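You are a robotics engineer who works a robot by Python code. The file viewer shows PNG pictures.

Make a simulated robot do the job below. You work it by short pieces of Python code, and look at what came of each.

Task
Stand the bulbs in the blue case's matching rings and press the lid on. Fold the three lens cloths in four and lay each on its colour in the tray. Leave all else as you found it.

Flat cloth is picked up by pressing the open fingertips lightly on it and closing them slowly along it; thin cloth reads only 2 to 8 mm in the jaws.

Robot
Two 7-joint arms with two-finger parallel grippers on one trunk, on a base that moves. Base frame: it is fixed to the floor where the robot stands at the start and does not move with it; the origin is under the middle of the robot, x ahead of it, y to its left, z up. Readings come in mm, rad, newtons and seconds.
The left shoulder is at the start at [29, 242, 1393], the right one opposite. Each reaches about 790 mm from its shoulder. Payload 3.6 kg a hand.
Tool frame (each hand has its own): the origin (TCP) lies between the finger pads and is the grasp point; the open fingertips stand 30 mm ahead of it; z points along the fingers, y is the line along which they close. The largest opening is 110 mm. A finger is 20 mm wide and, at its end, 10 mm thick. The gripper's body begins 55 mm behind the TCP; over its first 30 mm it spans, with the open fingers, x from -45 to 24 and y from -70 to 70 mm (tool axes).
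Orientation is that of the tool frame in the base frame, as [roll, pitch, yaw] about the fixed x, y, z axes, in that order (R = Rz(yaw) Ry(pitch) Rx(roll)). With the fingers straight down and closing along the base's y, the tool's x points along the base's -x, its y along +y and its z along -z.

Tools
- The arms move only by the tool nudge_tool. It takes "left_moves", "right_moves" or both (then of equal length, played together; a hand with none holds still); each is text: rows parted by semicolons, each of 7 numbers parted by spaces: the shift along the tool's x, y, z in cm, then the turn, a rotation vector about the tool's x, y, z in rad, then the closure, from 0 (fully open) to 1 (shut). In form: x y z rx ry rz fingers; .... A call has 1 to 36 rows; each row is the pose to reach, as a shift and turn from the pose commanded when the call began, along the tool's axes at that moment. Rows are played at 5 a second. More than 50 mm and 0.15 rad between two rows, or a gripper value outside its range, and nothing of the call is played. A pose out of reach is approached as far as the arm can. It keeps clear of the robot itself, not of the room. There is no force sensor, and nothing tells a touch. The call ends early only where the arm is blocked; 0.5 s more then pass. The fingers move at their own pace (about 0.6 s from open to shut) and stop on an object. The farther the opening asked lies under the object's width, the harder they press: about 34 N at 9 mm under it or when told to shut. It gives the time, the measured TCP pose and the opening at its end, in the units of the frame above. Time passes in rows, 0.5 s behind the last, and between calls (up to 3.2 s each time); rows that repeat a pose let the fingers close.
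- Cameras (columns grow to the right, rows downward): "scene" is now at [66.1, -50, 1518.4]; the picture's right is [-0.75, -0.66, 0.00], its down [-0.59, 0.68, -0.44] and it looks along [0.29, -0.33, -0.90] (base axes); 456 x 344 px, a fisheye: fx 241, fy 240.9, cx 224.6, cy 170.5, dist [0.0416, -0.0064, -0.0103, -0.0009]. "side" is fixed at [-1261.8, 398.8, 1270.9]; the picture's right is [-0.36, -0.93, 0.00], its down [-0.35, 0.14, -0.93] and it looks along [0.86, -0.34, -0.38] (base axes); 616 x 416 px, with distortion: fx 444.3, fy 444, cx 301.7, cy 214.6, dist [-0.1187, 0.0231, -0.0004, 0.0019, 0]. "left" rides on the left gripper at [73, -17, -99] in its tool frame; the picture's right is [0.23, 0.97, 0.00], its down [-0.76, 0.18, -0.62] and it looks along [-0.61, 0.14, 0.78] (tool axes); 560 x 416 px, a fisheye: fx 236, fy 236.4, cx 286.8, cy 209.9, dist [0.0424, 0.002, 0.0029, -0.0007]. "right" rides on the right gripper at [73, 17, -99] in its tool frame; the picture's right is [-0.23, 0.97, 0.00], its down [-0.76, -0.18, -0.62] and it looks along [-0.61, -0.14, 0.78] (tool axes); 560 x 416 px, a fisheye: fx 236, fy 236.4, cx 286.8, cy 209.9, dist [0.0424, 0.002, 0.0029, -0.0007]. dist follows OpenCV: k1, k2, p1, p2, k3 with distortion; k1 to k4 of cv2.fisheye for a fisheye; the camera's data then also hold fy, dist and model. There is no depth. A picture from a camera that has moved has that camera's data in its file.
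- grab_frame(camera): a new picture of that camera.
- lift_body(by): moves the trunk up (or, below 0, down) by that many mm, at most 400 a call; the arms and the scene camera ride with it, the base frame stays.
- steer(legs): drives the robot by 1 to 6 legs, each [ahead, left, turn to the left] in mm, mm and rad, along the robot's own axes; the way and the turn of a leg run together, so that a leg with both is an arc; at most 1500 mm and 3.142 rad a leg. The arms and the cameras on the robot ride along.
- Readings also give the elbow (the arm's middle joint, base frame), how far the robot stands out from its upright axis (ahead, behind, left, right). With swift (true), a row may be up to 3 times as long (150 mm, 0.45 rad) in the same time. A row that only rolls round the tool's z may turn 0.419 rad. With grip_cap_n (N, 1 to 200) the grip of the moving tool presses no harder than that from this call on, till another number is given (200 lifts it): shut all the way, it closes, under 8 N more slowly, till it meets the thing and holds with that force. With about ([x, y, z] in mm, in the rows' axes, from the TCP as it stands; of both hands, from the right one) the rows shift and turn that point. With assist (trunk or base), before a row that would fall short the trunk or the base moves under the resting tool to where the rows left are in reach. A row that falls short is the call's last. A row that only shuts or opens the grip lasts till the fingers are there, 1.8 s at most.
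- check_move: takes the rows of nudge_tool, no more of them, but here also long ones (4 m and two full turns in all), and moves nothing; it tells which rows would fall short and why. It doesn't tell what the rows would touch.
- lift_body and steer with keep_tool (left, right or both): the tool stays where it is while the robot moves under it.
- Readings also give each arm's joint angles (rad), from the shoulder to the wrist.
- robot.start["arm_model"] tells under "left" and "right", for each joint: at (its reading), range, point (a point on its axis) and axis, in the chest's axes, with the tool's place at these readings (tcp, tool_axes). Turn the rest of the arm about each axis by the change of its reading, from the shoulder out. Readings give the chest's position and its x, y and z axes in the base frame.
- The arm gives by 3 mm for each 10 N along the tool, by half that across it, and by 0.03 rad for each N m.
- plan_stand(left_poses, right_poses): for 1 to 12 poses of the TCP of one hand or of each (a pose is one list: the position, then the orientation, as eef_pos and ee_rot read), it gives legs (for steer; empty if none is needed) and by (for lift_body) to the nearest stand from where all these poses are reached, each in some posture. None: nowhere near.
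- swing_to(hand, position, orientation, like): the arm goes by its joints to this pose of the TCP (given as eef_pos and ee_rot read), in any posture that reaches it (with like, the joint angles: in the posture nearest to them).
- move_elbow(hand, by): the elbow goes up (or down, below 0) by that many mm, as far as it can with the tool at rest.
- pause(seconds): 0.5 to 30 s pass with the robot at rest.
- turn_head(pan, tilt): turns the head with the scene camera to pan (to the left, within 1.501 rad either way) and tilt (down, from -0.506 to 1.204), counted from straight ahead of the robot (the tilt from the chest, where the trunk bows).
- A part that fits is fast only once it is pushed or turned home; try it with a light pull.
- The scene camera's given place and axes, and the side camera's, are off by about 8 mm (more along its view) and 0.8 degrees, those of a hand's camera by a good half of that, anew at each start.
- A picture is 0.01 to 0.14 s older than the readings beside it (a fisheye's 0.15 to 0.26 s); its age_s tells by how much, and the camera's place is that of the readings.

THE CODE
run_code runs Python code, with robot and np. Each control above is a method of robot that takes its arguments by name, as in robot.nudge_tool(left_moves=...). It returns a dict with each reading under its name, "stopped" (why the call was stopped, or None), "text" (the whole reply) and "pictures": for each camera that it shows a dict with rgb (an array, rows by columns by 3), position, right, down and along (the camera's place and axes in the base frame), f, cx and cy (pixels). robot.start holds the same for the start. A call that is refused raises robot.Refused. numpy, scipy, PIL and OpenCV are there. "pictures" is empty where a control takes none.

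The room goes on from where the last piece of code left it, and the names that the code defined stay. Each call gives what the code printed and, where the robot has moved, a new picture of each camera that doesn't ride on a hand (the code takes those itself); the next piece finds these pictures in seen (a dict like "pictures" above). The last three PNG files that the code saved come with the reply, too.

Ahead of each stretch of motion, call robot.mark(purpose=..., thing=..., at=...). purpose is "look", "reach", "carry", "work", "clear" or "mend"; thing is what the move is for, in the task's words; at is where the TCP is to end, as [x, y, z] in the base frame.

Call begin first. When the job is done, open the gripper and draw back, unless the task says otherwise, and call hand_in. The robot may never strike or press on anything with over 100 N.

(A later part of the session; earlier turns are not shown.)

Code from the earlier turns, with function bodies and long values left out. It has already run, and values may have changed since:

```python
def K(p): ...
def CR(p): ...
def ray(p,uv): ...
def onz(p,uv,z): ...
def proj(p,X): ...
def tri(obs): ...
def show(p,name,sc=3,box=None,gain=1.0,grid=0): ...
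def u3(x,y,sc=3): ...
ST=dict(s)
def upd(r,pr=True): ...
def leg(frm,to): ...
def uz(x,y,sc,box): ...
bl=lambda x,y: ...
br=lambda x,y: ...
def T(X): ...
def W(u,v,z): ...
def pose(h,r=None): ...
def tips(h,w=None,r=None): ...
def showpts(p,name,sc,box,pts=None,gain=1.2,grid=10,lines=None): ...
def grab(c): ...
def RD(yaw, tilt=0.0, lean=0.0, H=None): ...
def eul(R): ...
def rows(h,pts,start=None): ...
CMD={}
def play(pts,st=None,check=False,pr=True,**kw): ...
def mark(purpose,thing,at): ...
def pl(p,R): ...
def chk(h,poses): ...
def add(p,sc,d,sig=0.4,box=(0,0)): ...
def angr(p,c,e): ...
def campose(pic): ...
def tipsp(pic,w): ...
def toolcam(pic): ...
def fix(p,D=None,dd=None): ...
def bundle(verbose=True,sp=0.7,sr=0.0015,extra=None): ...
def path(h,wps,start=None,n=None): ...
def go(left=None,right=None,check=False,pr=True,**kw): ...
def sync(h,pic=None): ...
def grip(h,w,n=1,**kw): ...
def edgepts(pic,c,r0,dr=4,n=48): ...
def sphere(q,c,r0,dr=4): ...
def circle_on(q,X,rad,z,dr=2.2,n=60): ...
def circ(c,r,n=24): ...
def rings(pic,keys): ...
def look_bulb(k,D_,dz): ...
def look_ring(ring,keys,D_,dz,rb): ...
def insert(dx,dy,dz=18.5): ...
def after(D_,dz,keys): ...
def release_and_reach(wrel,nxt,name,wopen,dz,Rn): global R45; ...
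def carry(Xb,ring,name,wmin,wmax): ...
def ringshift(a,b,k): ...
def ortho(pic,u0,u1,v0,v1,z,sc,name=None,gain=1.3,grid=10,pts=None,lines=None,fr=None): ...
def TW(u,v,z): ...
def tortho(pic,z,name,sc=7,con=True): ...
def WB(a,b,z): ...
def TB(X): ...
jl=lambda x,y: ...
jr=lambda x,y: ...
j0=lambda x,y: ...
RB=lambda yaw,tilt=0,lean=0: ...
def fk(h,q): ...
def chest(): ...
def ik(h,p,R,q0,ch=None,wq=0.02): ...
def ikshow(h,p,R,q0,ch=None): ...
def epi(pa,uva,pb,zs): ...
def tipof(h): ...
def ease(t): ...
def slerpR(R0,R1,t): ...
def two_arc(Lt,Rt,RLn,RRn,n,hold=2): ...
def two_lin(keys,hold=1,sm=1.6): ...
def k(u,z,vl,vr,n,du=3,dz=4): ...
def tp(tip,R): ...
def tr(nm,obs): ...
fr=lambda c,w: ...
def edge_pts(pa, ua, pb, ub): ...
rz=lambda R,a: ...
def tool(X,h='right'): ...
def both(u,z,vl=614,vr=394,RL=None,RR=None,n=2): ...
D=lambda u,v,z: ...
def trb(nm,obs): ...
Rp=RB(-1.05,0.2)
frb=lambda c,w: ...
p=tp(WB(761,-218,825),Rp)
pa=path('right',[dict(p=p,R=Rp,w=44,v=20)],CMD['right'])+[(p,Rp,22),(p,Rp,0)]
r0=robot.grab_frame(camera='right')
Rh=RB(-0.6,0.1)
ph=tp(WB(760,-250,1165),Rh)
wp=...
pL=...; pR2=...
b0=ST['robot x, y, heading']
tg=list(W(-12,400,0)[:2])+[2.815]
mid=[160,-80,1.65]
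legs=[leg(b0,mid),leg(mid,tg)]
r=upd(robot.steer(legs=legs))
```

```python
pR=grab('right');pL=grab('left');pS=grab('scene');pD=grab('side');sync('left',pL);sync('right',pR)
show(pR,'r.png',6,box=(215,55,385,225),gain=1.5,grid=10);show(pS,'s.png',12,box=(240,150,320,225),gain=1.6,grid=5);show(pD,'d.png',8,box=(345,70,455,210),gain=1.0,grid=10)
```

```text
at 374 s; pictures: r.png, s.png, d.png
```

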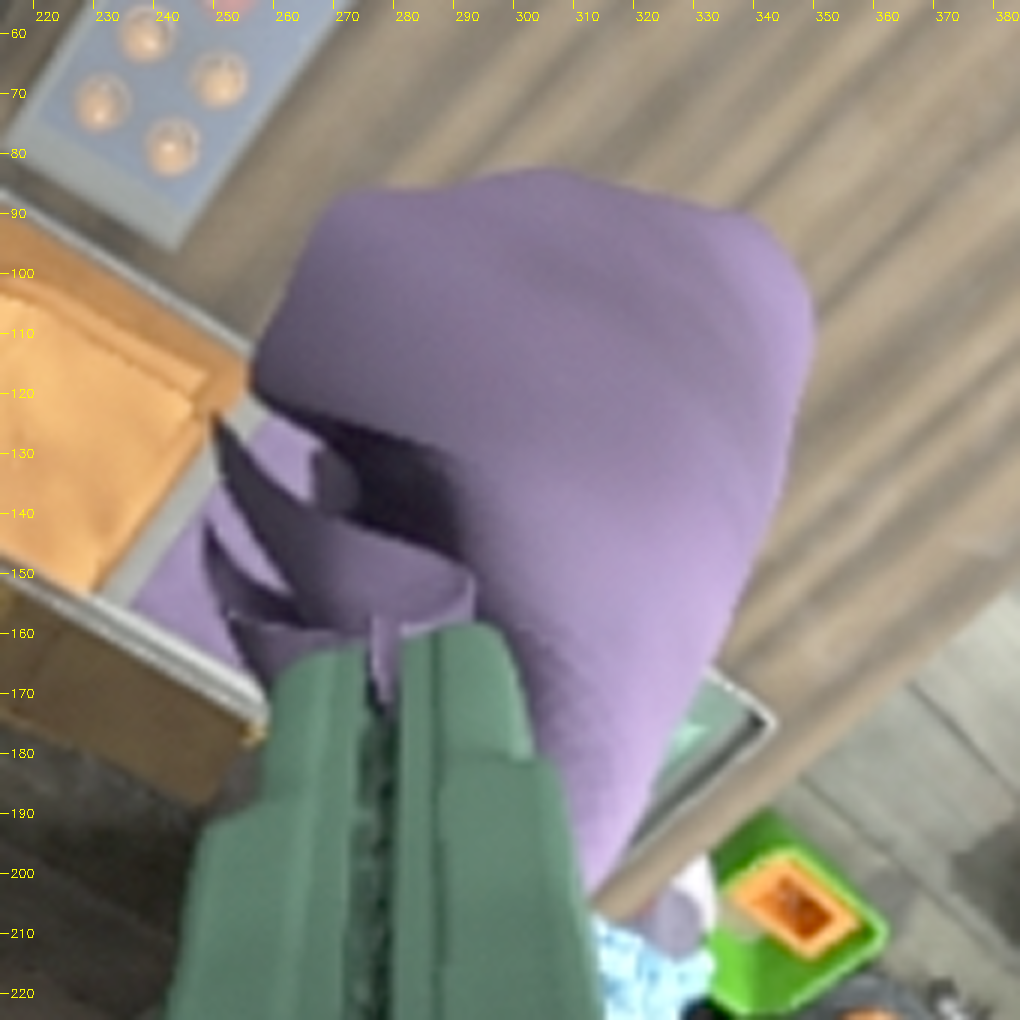

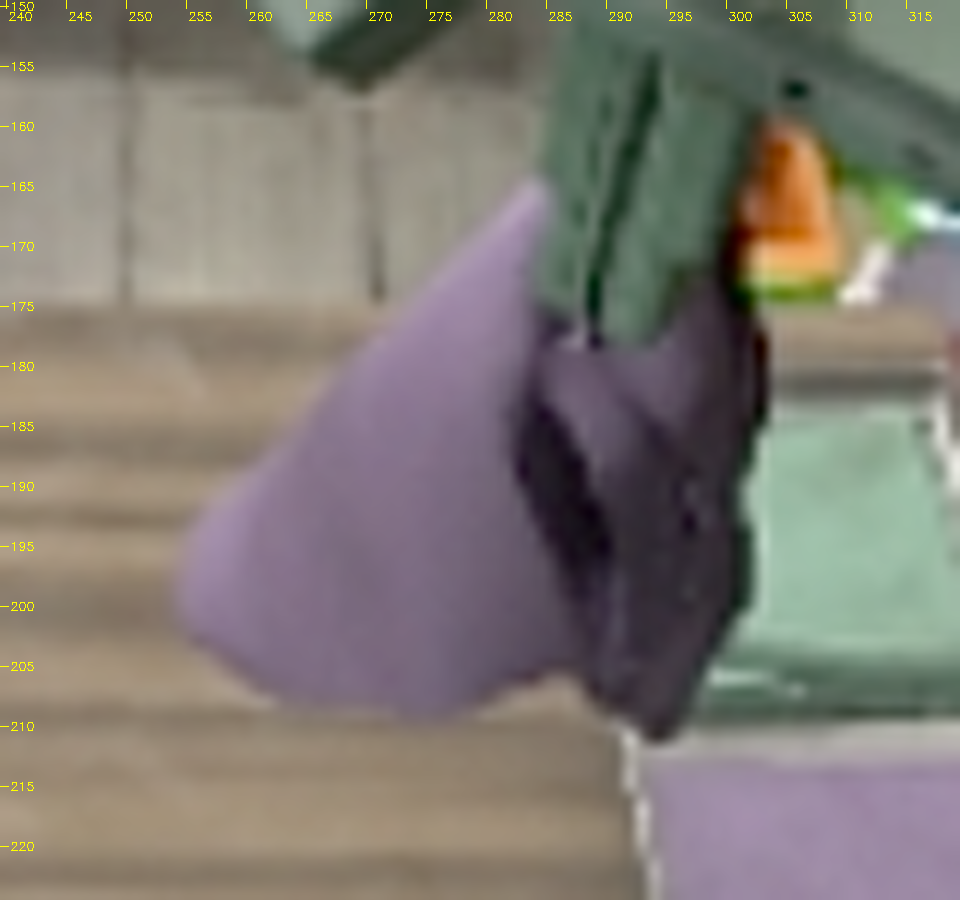

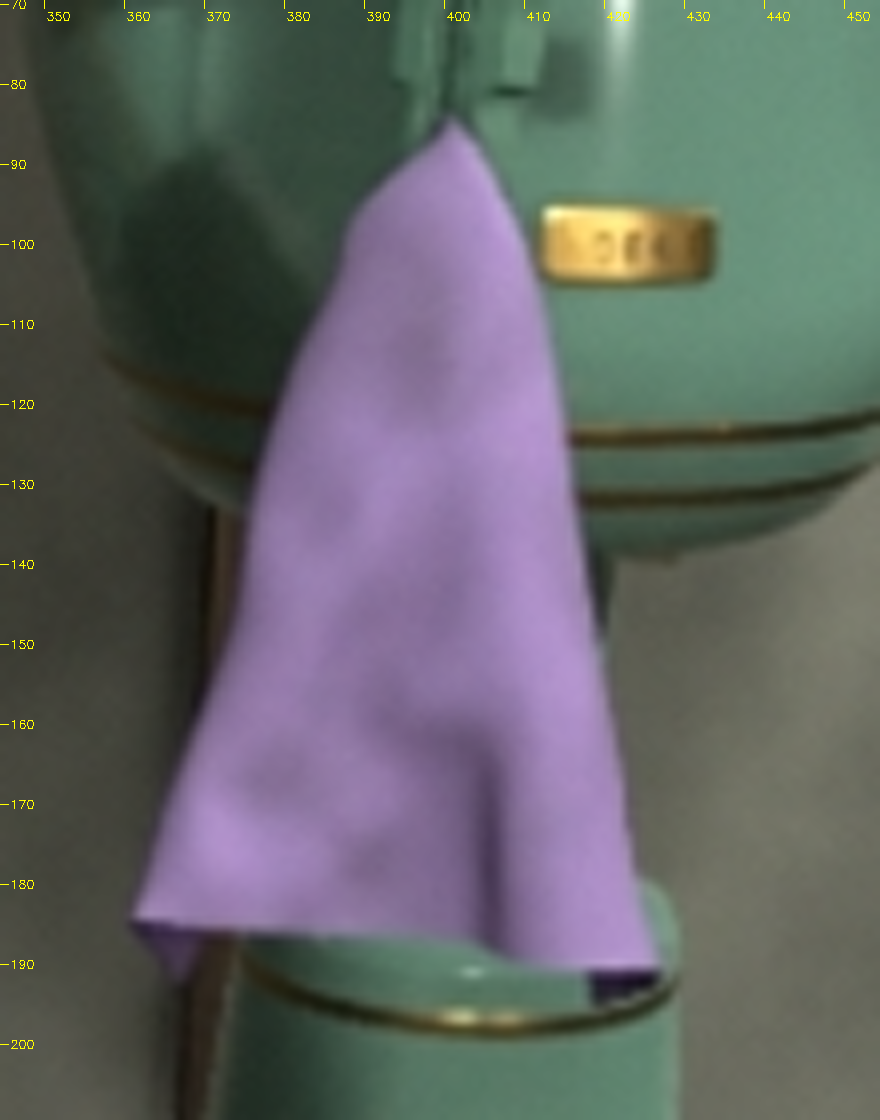

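```python
bR=(215,55);bS=(240,150);bD=(345,70)
for nr,ur in [('spike1',(214,410)),('spike2',(206,515)),('knee',(250,380)),('inner',(318,452))]:
    for nd,ud in [('D a',(130,918)),('D b',(183,985)),('D c',(595,1005)),('D d',(663,975))]:
        X,e=tri([(fix(pR),uz(*ur,6,bR)),(fix(pD),uz(*ud,8,bD))])
        if e[0]<5: print(nr,nd,T(X),np.round(e,1),'scene px',np.round((proj(fix(pS),X)[0]-bS+.5)*12))
    X,e=tri([(fix(pR),uz(*ur,6,bR)),(fix(pS),uz(660,742,12,bS))]); print(nr,'S tip',T(X),np.round(e,1),'side px',np.round((proj(fix(pD),X)[0]-bD+.5)*8))
print(T(tipof('right')))
show(pL,'l.png',2,gain=1.2,grid=20)
```

```text
spike1 D a [419.21  198.105 971.084] [3.6 3.6] scene px [711. 864.]
spike1 S tip [ 409.558  230.07  1040.954] [0.9 0.9] side px [266. 663.]
spike2 S tip [ 417.659  218.673 1036.409] [8.8 8.8] side px [229. 688.]
knee D b [425.465 208.139 955.575] [0.9 0.9] scene px [648. 875.]
knee S tip [ 413.367  231.524 1032.955] [5. 5.] side px [272. 696.]
inner D b [448.416 204.173 963.451] [0.2 0.2] scene px [656. 773.]
inner S tip [443.91  210.403 983.779] [1.6 1.6] side px [207. 907.]
[ 426.128  267.571 1167.325]
at 374 s; pictures: l.png
```

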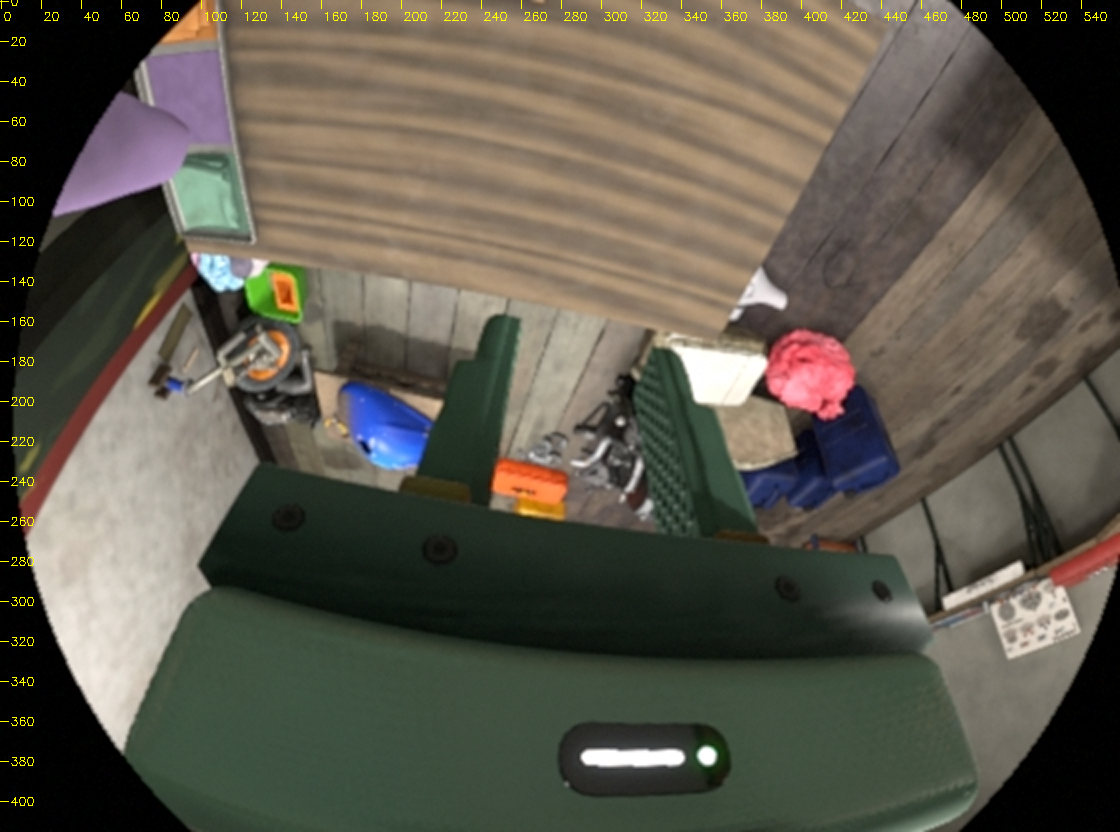

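```python
Rr2=RD(2.25,0.1); Rl2=RD(-1.57,1.0)
Rw=[dict(p=tp(W(505,400,1240),Rr2),R=Rr2,om=0.22)]
Lw=[dict(p=tp(W(490,590,1085),Rl2),R=Rl2,w=36,om=0.16)]
mark('reach','purple lens cloth, a corner',W(500,470,860))
r=go(left=Lw,right=Rw,check=True)
if 'every row' in r['text']:
    r=go(left=Lw,right=Rw,swift=True)
    print(ST['left_joint angles'],ST['right_joint angles'],T(np.array(ST['left_elbow'])),T(np.array(ST['right_elbow'])))
    r=upd(robot.lift_body(by=-240))
    pR=grab('right');pL=grab('left');pS=grab('scene');pD=grab('side');sync('left',pL);sync('right',pR)
    print(T(tipof('right')),T(tipof('left')),T(chest()[0]),T(np.array(ST['left_elbow'])))
    show(pL,'l.png',2,gain=1.3,grid=20);show(pR,'r.png',5,box=(180,40,400,240),gain=1.3,grid=10);show(pD,'d.png',7,box=(420,150,570,310),gain=1.0,grid=10)
```

```text
15 rows: every row is in reach
t 377.8 left at [ 490.776  617.067 1100.6  ] err [ 0.796  1.823 -0.609] roterr [ 0.198 -0.172  0.105] w 35.7 stop None
t 377.8 right at [ 508.187  397.655 1270.3  ] err [ 1.306 -0.014  0.45 ] roterr [-0.18  -0.115  0.251] w 2.2 stop None
[0.902, 0.833, -1.045, 1.307, 2.546, -1.382, -1.086] [1.484, 0.033, -1.089, 1.087, 2.279, -2.449, -0.311] [ 217.711  858.421 1254.9  ] [ 343.816  174.422 1365.6  ]
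t 381.3 stop None L [-662.5, -426.5, 863.0] [-3.141, 1.002, -1.898] 35.7 R [-608.7, -215.4, 1028.5] [3.138, 0.102, 1.919] 2.2 base [-132.8, -385.7, 2.807]
[505.278 400.731 998.363] [490.692 590.566 846.244] [  66.847  405.796 1150.6  ] [215.66  870.712 970.8  ]
at 381 s; pictures: scene, side, l.png, r.png, d.png
```

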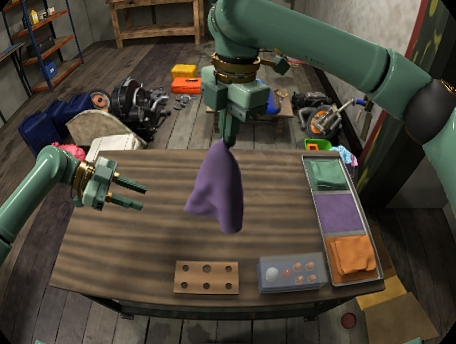

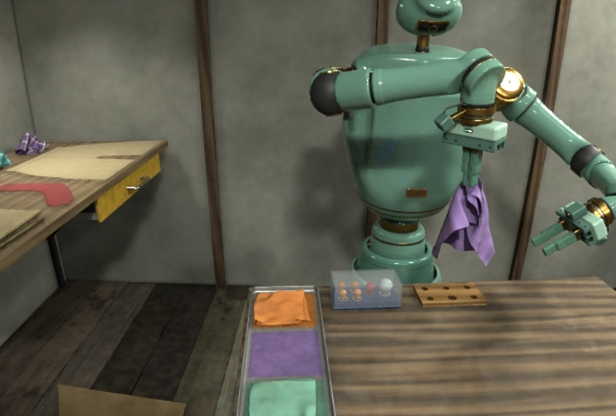

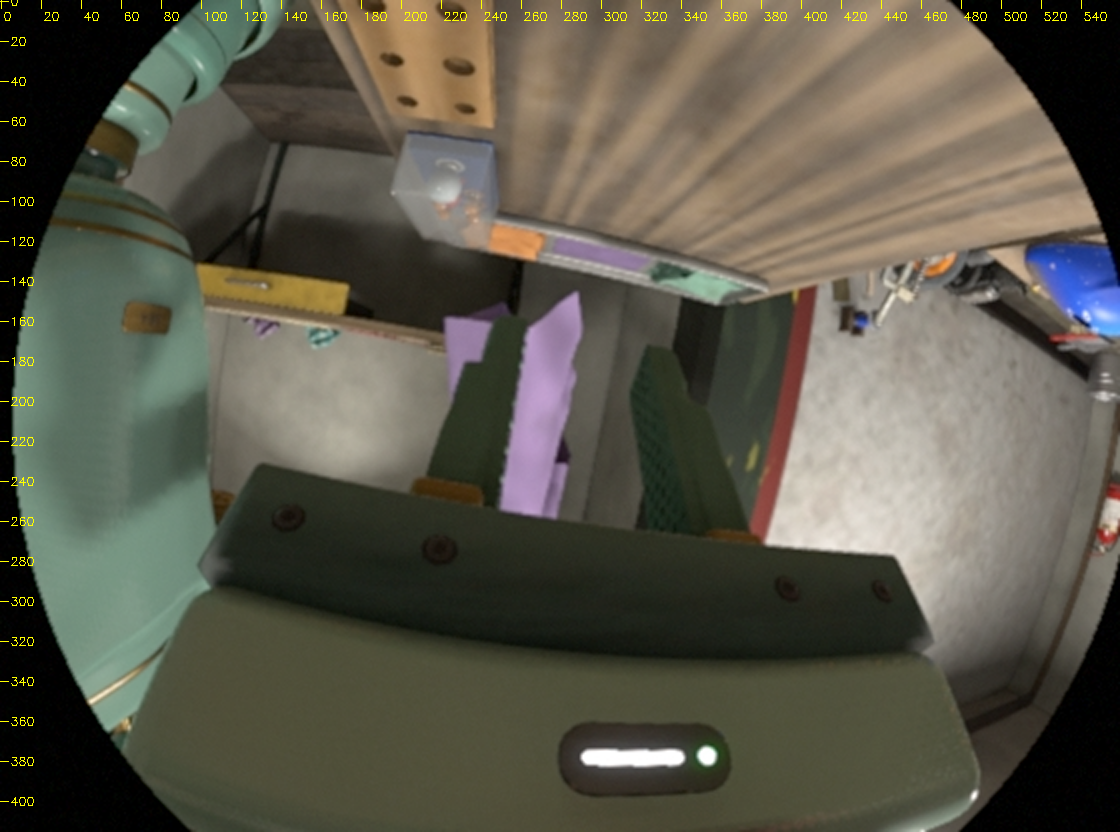

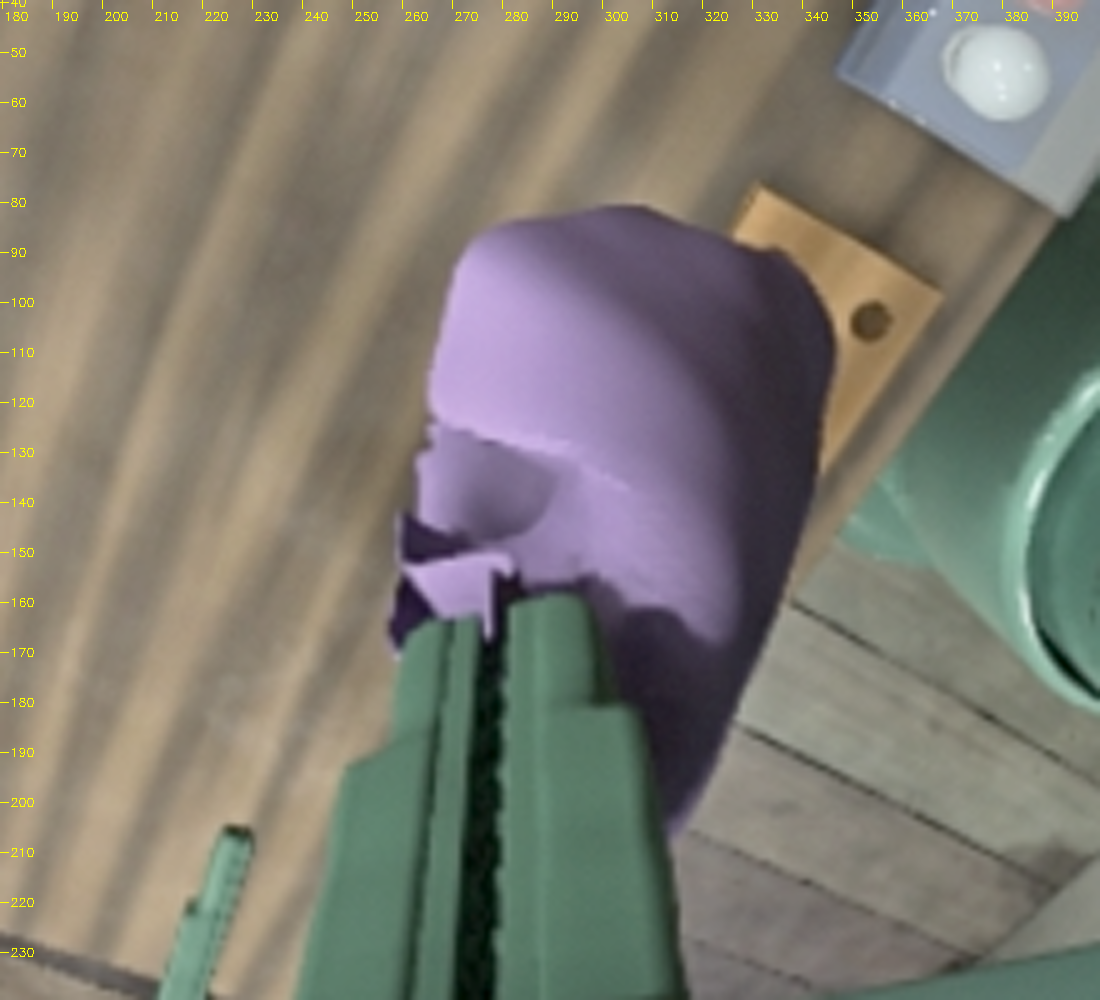

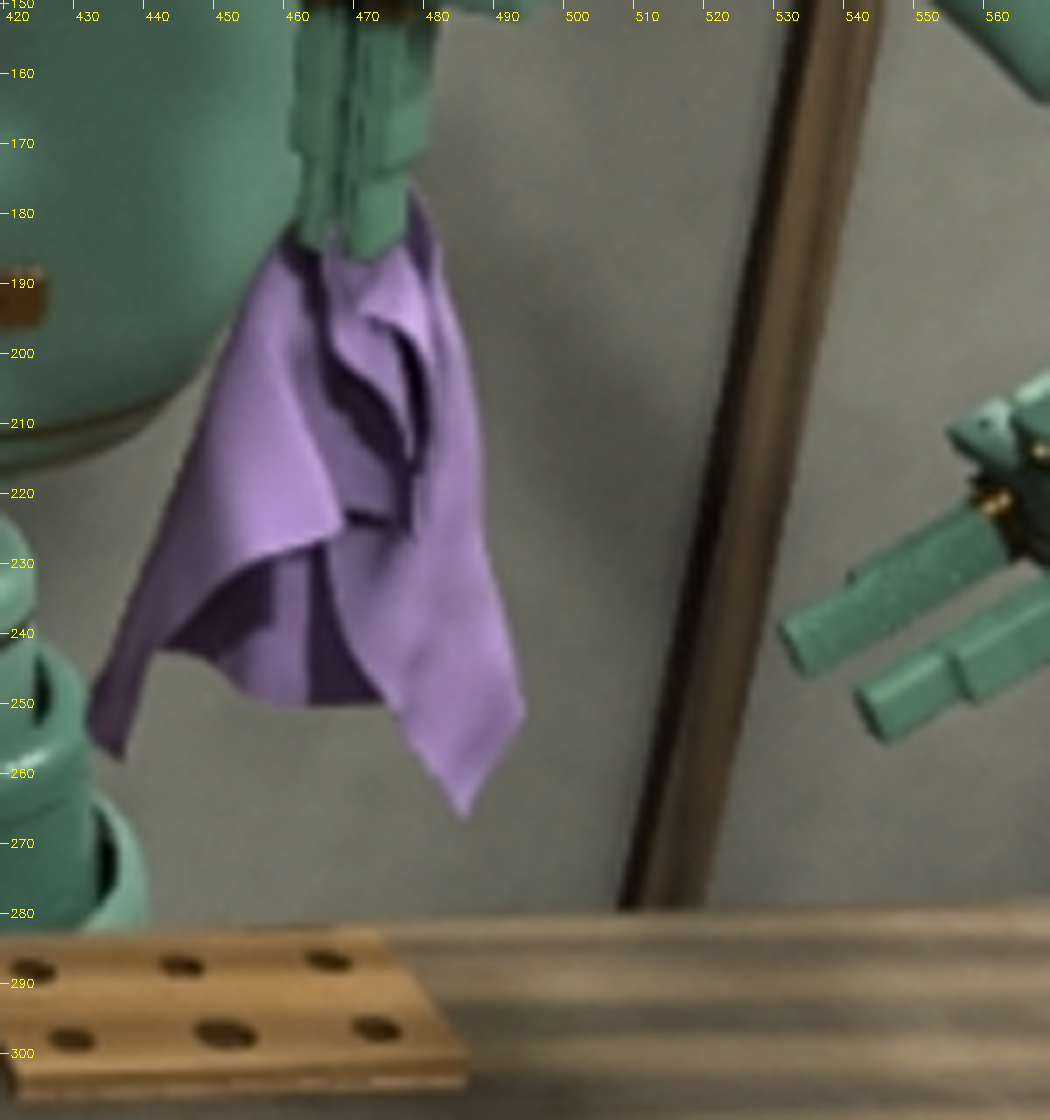

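```python
pR=grab('right');pL=grab('left');pS=grab('scene');pD=grab('side')
show(pL,'l.png',8,box=(215,130,335,265),gain=0.9,grid=10);show(pD,'d.png',12,box=(445,205,520,280),gain=1.0,grid=5);show(pS,'s.png',11,box=(175,140,260,240),gain=1.4,grid=5)
```

```text
at 382 s; pictures: l.png, d.png, s.png
```

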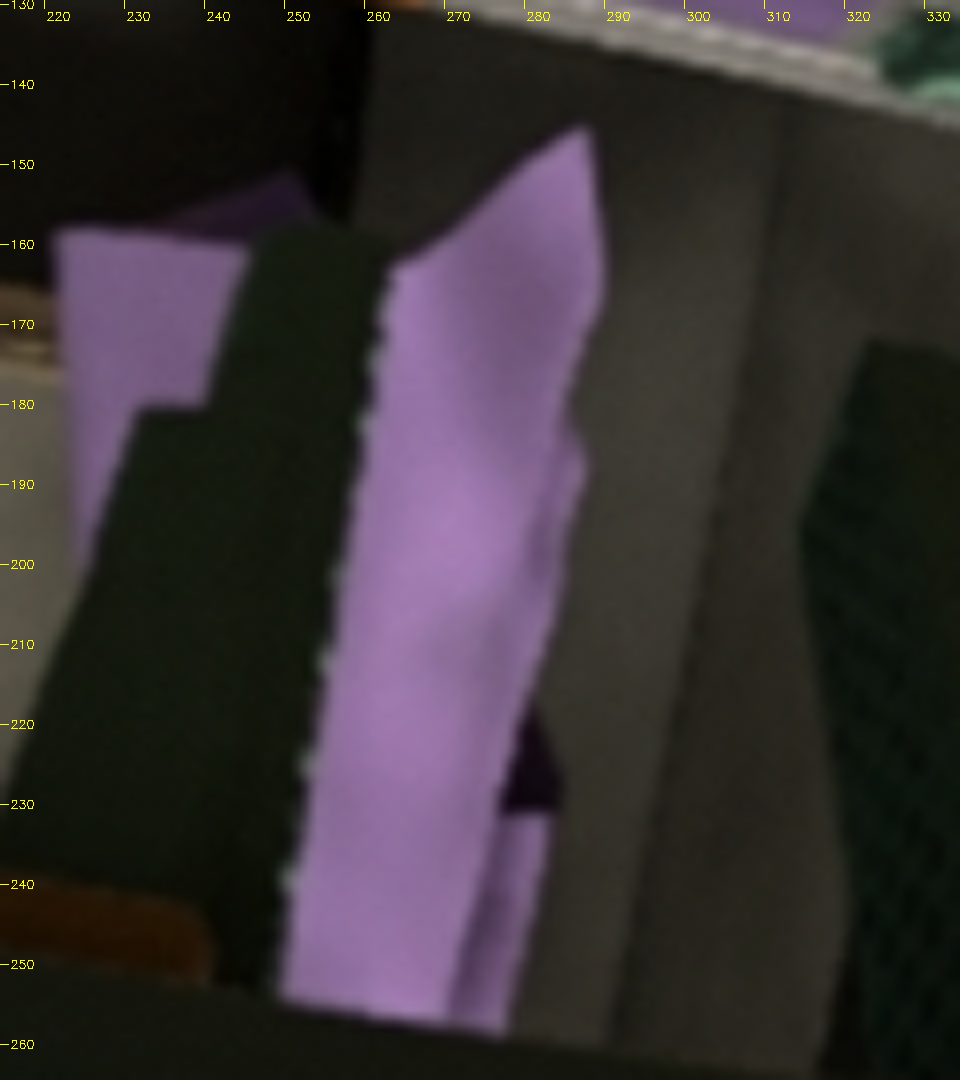

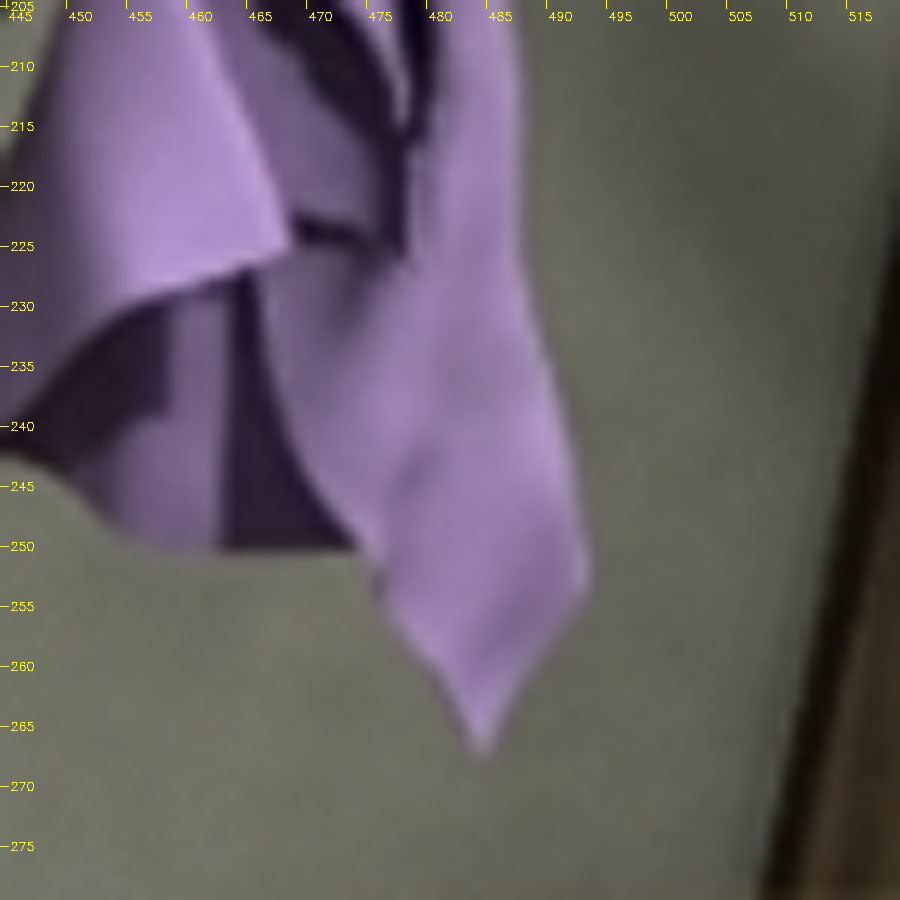

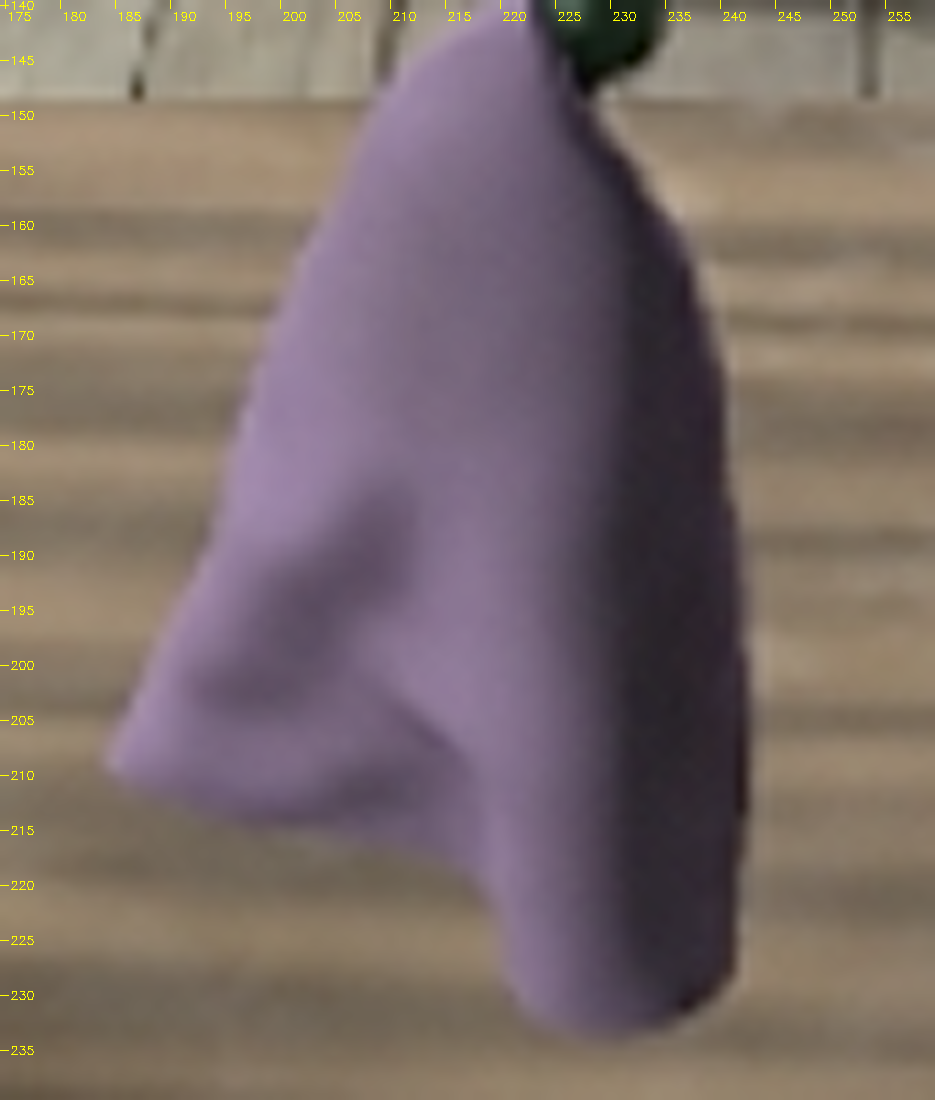

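```python
bL=(215,130);bD=(445,205);bS=(175,140)
P1=tr('corner',[(fix(pL),uz(586,120,8,bL)),(fix(pD),uz(483,762,12,bD))])
print('edge A (to the knee)')
eA=edge_pts(fix(pL),[uz(*q,8,bL) for q in [(530,160),(470,212),(400,262)]],fix(pD),[uz(*q,12,bD) for q in [(483,762),(520,690),(560,625),(595,585)]])
print('edge B')
eB=edge_pts(fix(pL),[uz(*q,8,bL) for q in [(598,190),(606,280),(580,360)]],fix(pD),[uz(*q,12,bD) for q in [(483,762),(440,675),(385,615),(365,550),(300,470)]])
tr('knee',[(fix(pS),uz(103,767,11,bS)),(fix(pD),uz(595,580,12,bD))])
a_=eA[1]-P1;b_=eB[1]-P1;a_/=np.linalg.norm(a_);b_/=np.linalg.norm(b_);n_=np.cross(a_,b_);n_/=np.linalg.norm(n_)
Tv=lambda x:T(x)-T(np.zeros(3))
print(Tv(a_),Tv(b_),'angle',np.degrees(np.arccos(a_@b_)),'normal',Tv(n_))
```

```text
corner [496.909 468.796 799.771] [1.6 1.6]
edge A (to the knee)
[488.568 479.697 810.303] 0.0
[481.621 489.752 820.262] 0.0
[475.51  495.953 826.393] 3.1
edge B
[500.333 461.886 809.565] 0.1
[504.98  453.643 821.438] 0.0
[504.788 442.113 833.223] 0.1
knee [476.521 495.212 824.249] [1.1 1.1]
[-0.462  0.634  0.62 ] [ 0.292 -0.548  0.784] angle 89.8086524639125 normal [0.837 0.543 0.068]
at 382 s; pictures: none, as the robot has not moved
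```

```python
Rc=RD(-1.0,1.92); Pc=P1+np.array([0,0,70.]); pc=Pc-Rc@np.array([4,0,16.])
q=ikshow('left',pc,Rc,ST['left_joint angles'])
Rh=RD(-1.45,0.1); ikshow('left',tp(W(510,490,1010),Rh),Rh,q)
Lw=[dict(p=pc-55*Rc[:,2],R=Rc,w=32,om=0.13)]
Rw=[dict(p=CMD['right'][0]+np.array([0,0,70.]),v=14)]
r=go(left=Lw,right=Rw,check=True)
```

```text
left [488.046 482.599 868.055] [ 0.15  0.11 -0.15  1.61  2.42 -1.05 -1.6 ] 0.0 0.0 elbow [107. 676. 836.]
left [ 509.639  492.973 1039.85 ] [ 1.8   0.48 -1.38  1.66  2.36 -2.07  0.46] 0.0 0.0 elbow [ 378.  764. 1167.]
10 rows: every row is in reach
at 382 s; pictures: scene, side
```

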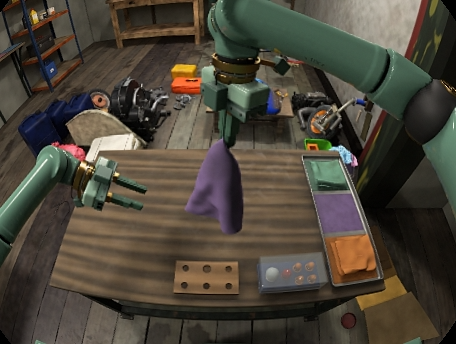

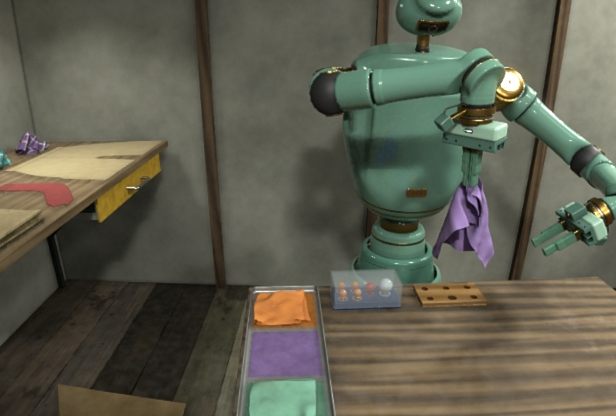

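```python
mark('reach','purple lens cloth, a corner',pc)
r=go(left=Lw,right=Rw); print(ST['left_joint angles'],T(np.array(ST['left_elbow'])))
pR=grab('right');pL=grab('left');pS=grab('scene');pD=grab('side')
show(pL,'l.png',6,box=(200,80,380,250),gain=1.1,grid=10);show(pD,'d.png',10,box=(440,170,540,270),gain=1.0,grid=5)
```

```text
t 384.4 left at [460.752 528.345 847.4  ] err [ 0.629  2.259 -1.837] roterr [-0.145  0.253  0.155] w 31.6 stop None
t 384.4 right at [ 508.629  397.91  1099.   ] err [ 1.377 -0.528  0.79 ] roterr [ 0.004 -0.059 -0.009] w 2.2 stop None
[0.068, 0.202, -0.106, 1.611, 2.567, -1.138, -1.644] [ 80.573 705.966 840.4  ]
at 384 s; pictures: scene, side, l.png, d.png
```

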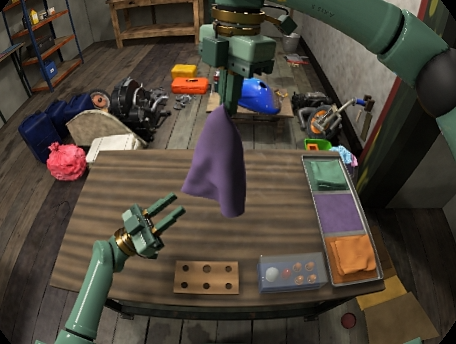

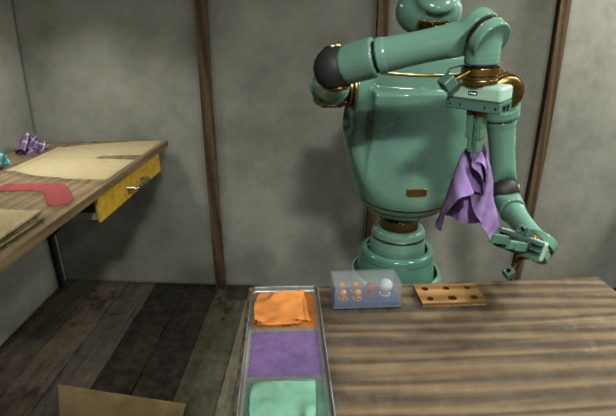

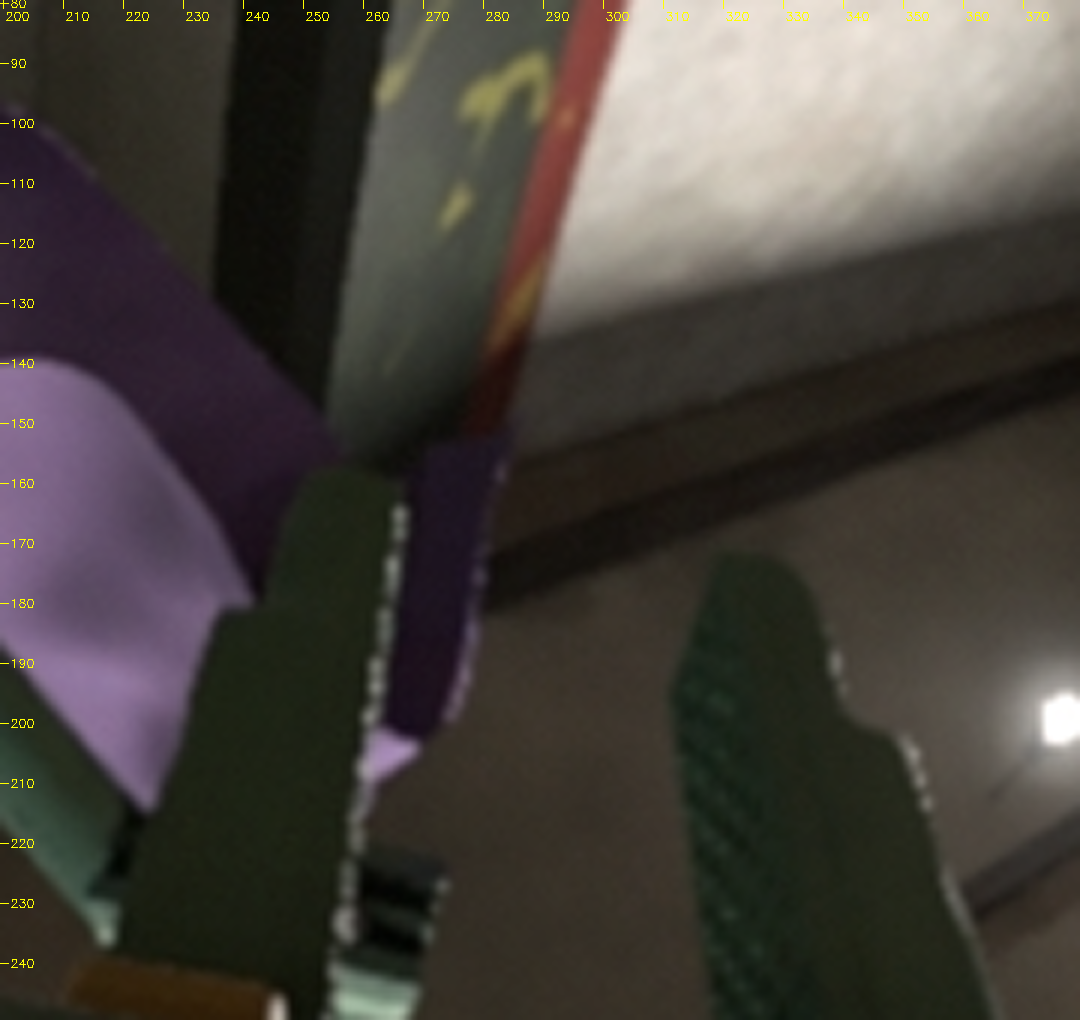

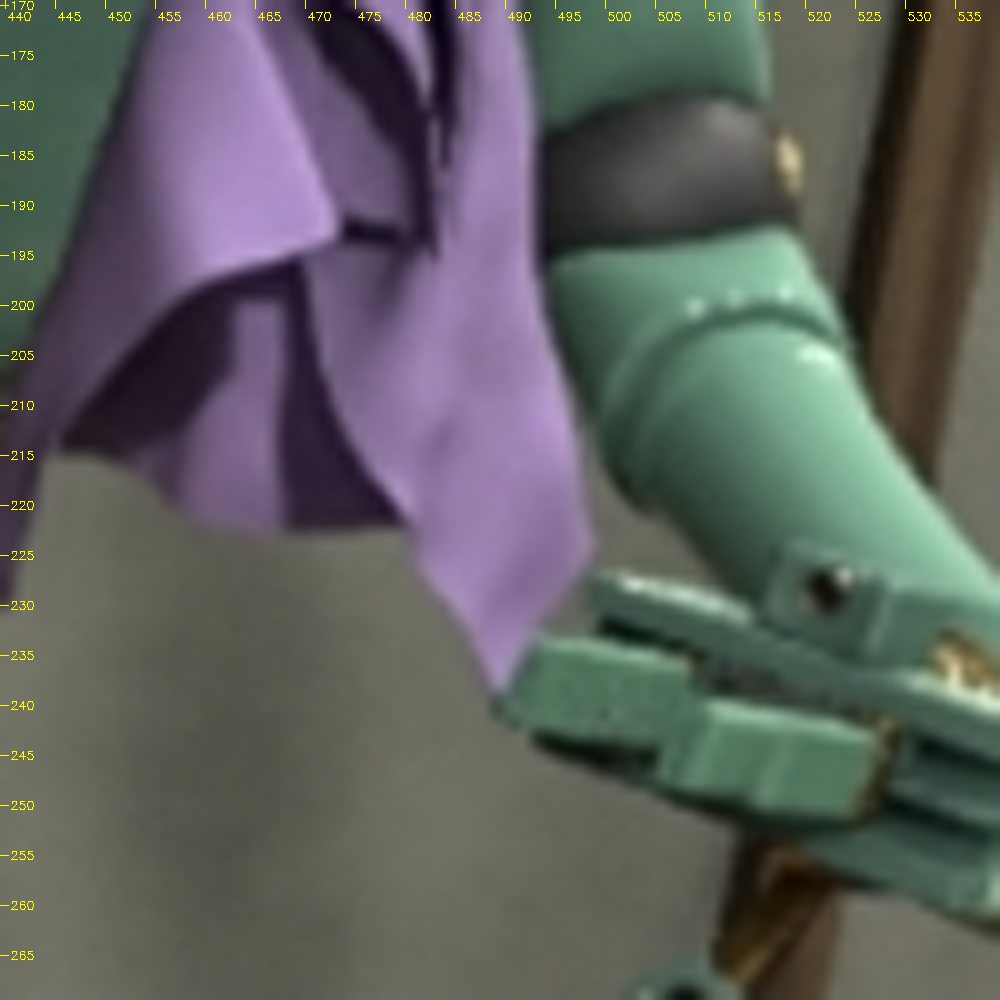

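```python
pL=grab('left');pD=grab('side')
show(pL,'l.png',12,box=(250,125,320,210),gain=2.0,grid=5);show(pD,'d.png',16,box=(470,210,520,255),gain=1.0,grid=5)
print(proj(fix(pL),Pc),proj(fix(pD),Pc))
```

```text
[[288.031 146.613]] [[489.602 238.908]]
at 385 s; pictures: l.png, d.png
```

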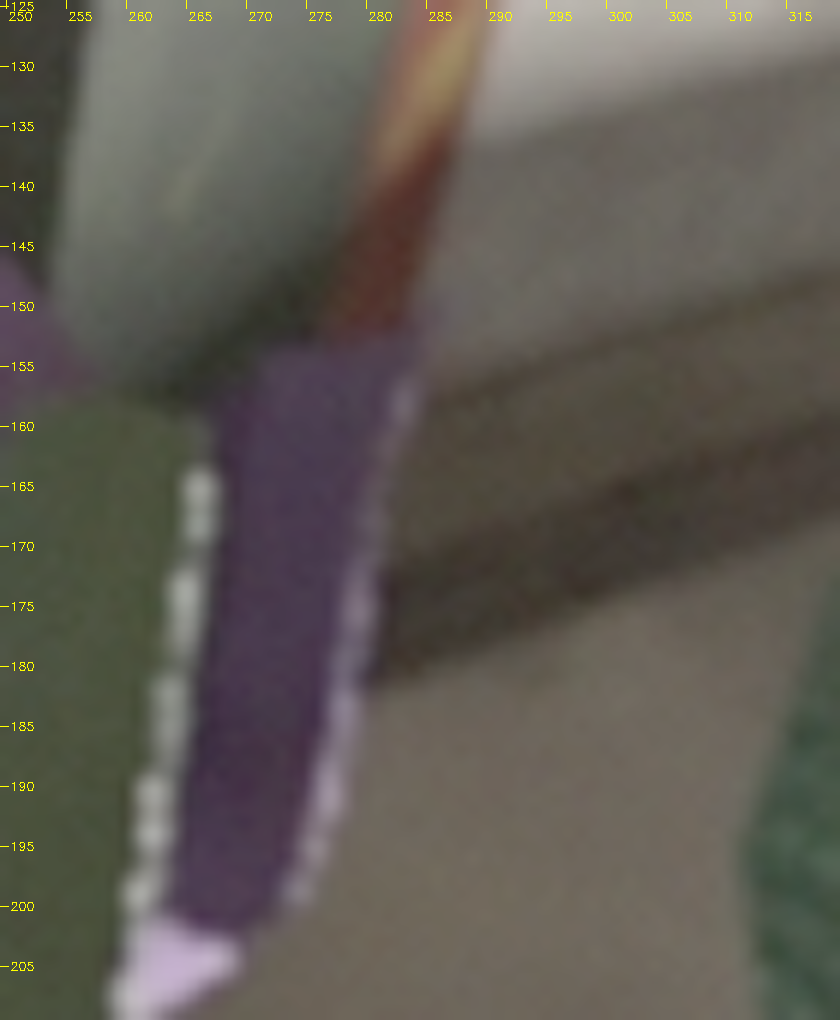

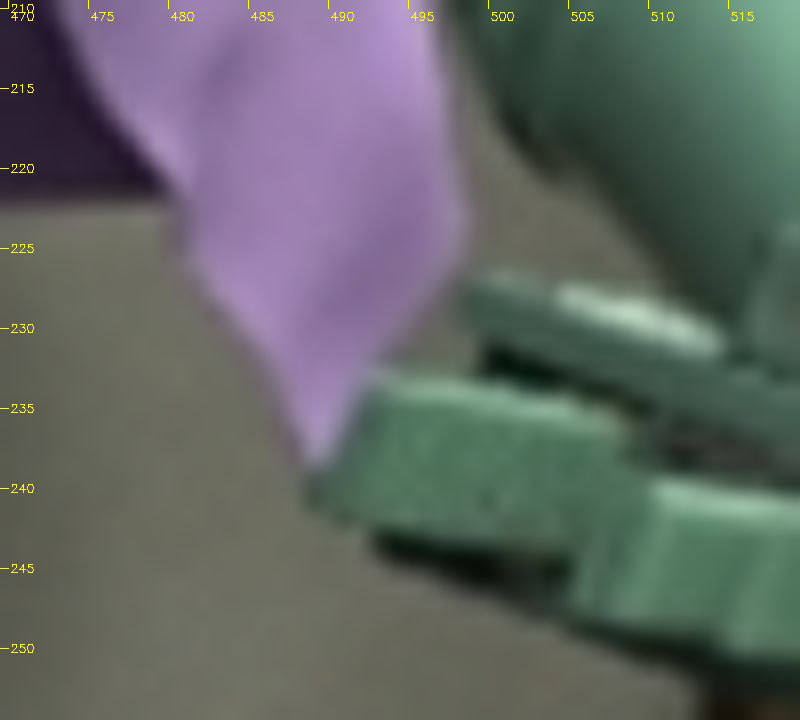

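```python
X=tr('corner',[(fix(pL),(285,149.5)),(fix(pD),(489.3,239.5))])
pm_,Rm_=pose('left'); loc=Rm_.T@(X-pm_); print(loc)
p0,R0=CMD['left']; p1=p0+R0@(loc-np.array([5,1,16.]))
pa=path('left',[dict(p=p1,w=32,v=20)],CMD['left'])+[(p1,R0,0)]
r=play({'left':pa},{'left':CMD['left']},grip_cap_n=30)
pL=grab('left');pD=grab('side');pS=grab('scene')
show(pL,'l.png',6,box=(200,100,380,250),gain=1.8,grid=10);show(pD,'d.png',12,box=(455,195,530,265),gain=1.0,grid=5)
```

```text
corner [490.848 472.594 865.996] [1.2 1.2]
[ 3.838 -4.975 65.729]
t 387.9 left at [479.876 484.355 867.1  ] err [-0.252  0.482 -0.243] roterr [ 0.051  0.367 -0.039] w 1.4 stop None
at 388 s; pictures: scene, side, l.png, d.png
```

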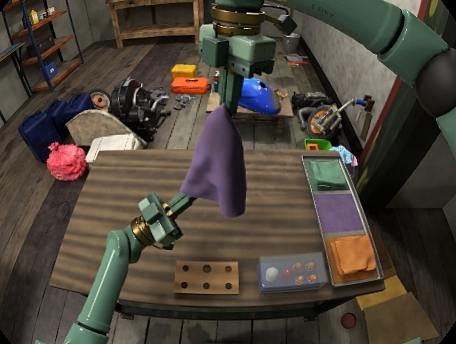

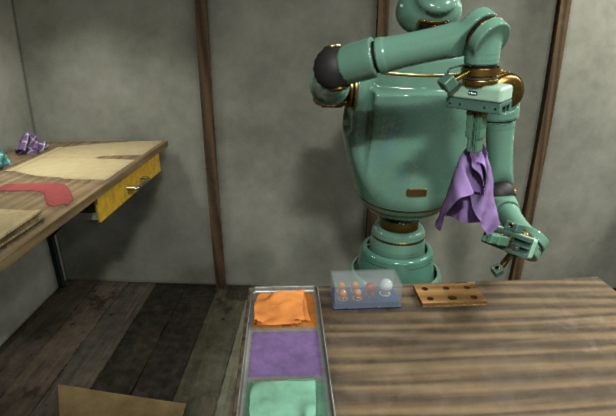

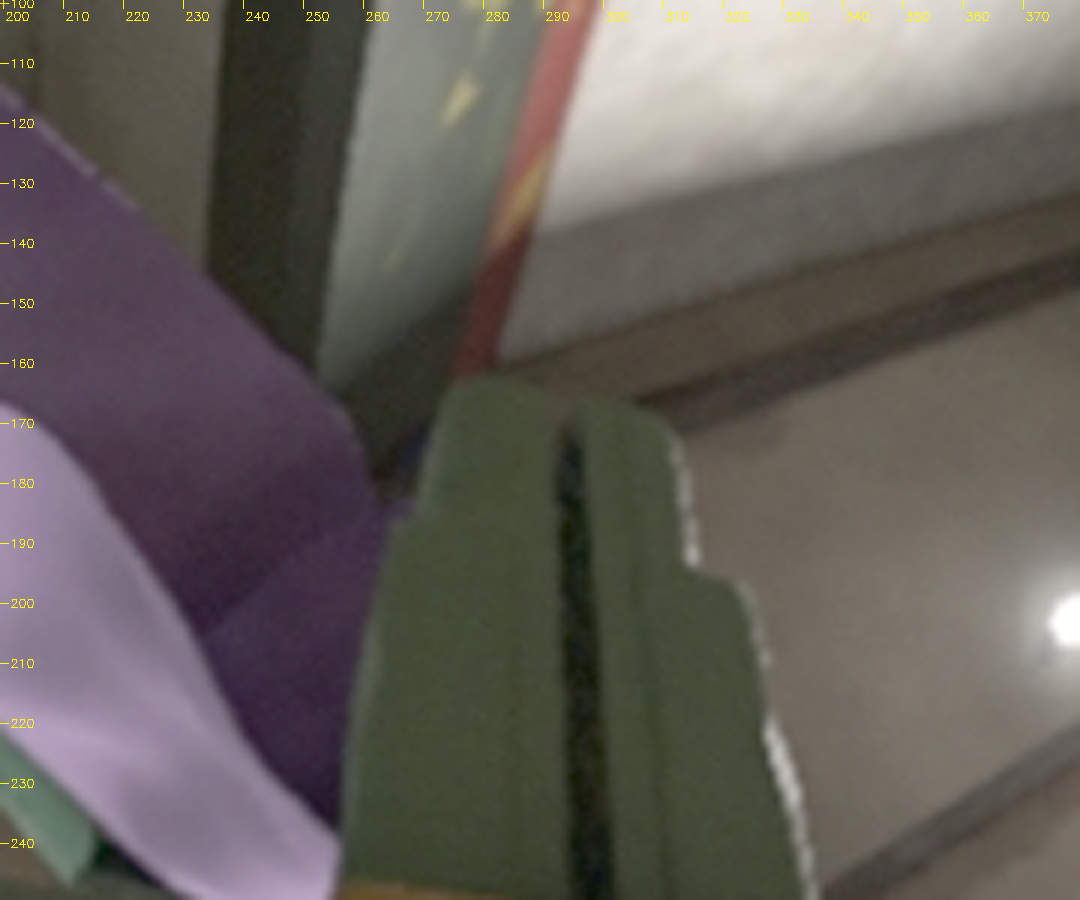

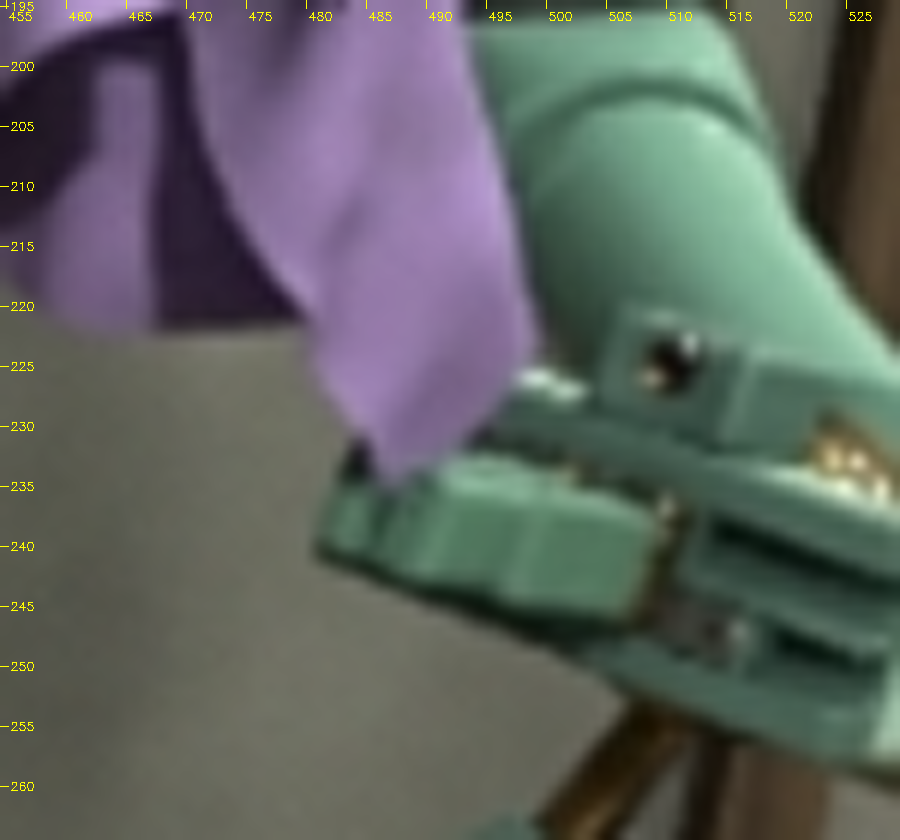

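```python
Rh=RD(-1.45,0.1); Rr3=RD(1.65,0.85)
pts=two_arc(W(510,500,1010),W(505,372,880),Rh,Rr3,13,hold=0)
# let go, and draw the right hand back beside the cloth
pe,Re,_=pts['right'][-1]; Rr4=RD(1.57,1.2); p4=tp(W(490,325,835),Rr4)
tail=[(pe,Re,34),(pe-8*Re[:,2],Re,34)]
for t in (0.25,0.6,0.88,1.0):
    tail.append(((pe-8*Re[:,2])*(1-t)+p4*t,slerpR(Re,Rr4,t),34))
pts['right']+=tail; pts['left']+=[pts['left'][-1]]*len(tail)
mark('work','purple lens cloth, hang it by the corner',pts['left'][-1][0])
r=play(pts,dict(CMD),check=True)
if 'every row' in r['text']:
    r=play(pts,dict(CMD),swift=True); print(ST['left_joint angles'],ST['right_joint angles'])
    pR=grab('right');pL=grab('left');pS=grab('scene');pD=grab('side')
    show(pR,'r.png',4,box=(160,40,420,260),gain=1.4,grid=20);show(pD,'d.png',6,box=(410,160,570,330),gain=1.0,grid=10);show(pL,'l.png',5,box=(180,20,400,230),gain=1.0,grid=10)
```

```text
19 rows: every row is in reach
t 392.5 left at [ 509.734  502.81  1038.2  ] err [ 0.095 -0.164 -1.65 ] roterr [0.094 0.057 0.023] w 1.4 stop None
t 392.5 right at [492.429 295.183 846.7  ] err [ 2.452 -1.856  0.829] roterr [-0.168 -0.002 -0.324] w 34.0 stop None
[1.759, 0.501, -1.325, 1.677, 2.365, -2.136, 0.48] [0.77, 0.688, -0.836, 1.532, 2.367, -1.199, -1.066]
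at 393 s; pictures: scene, side, r.png, d.png, l.png
```

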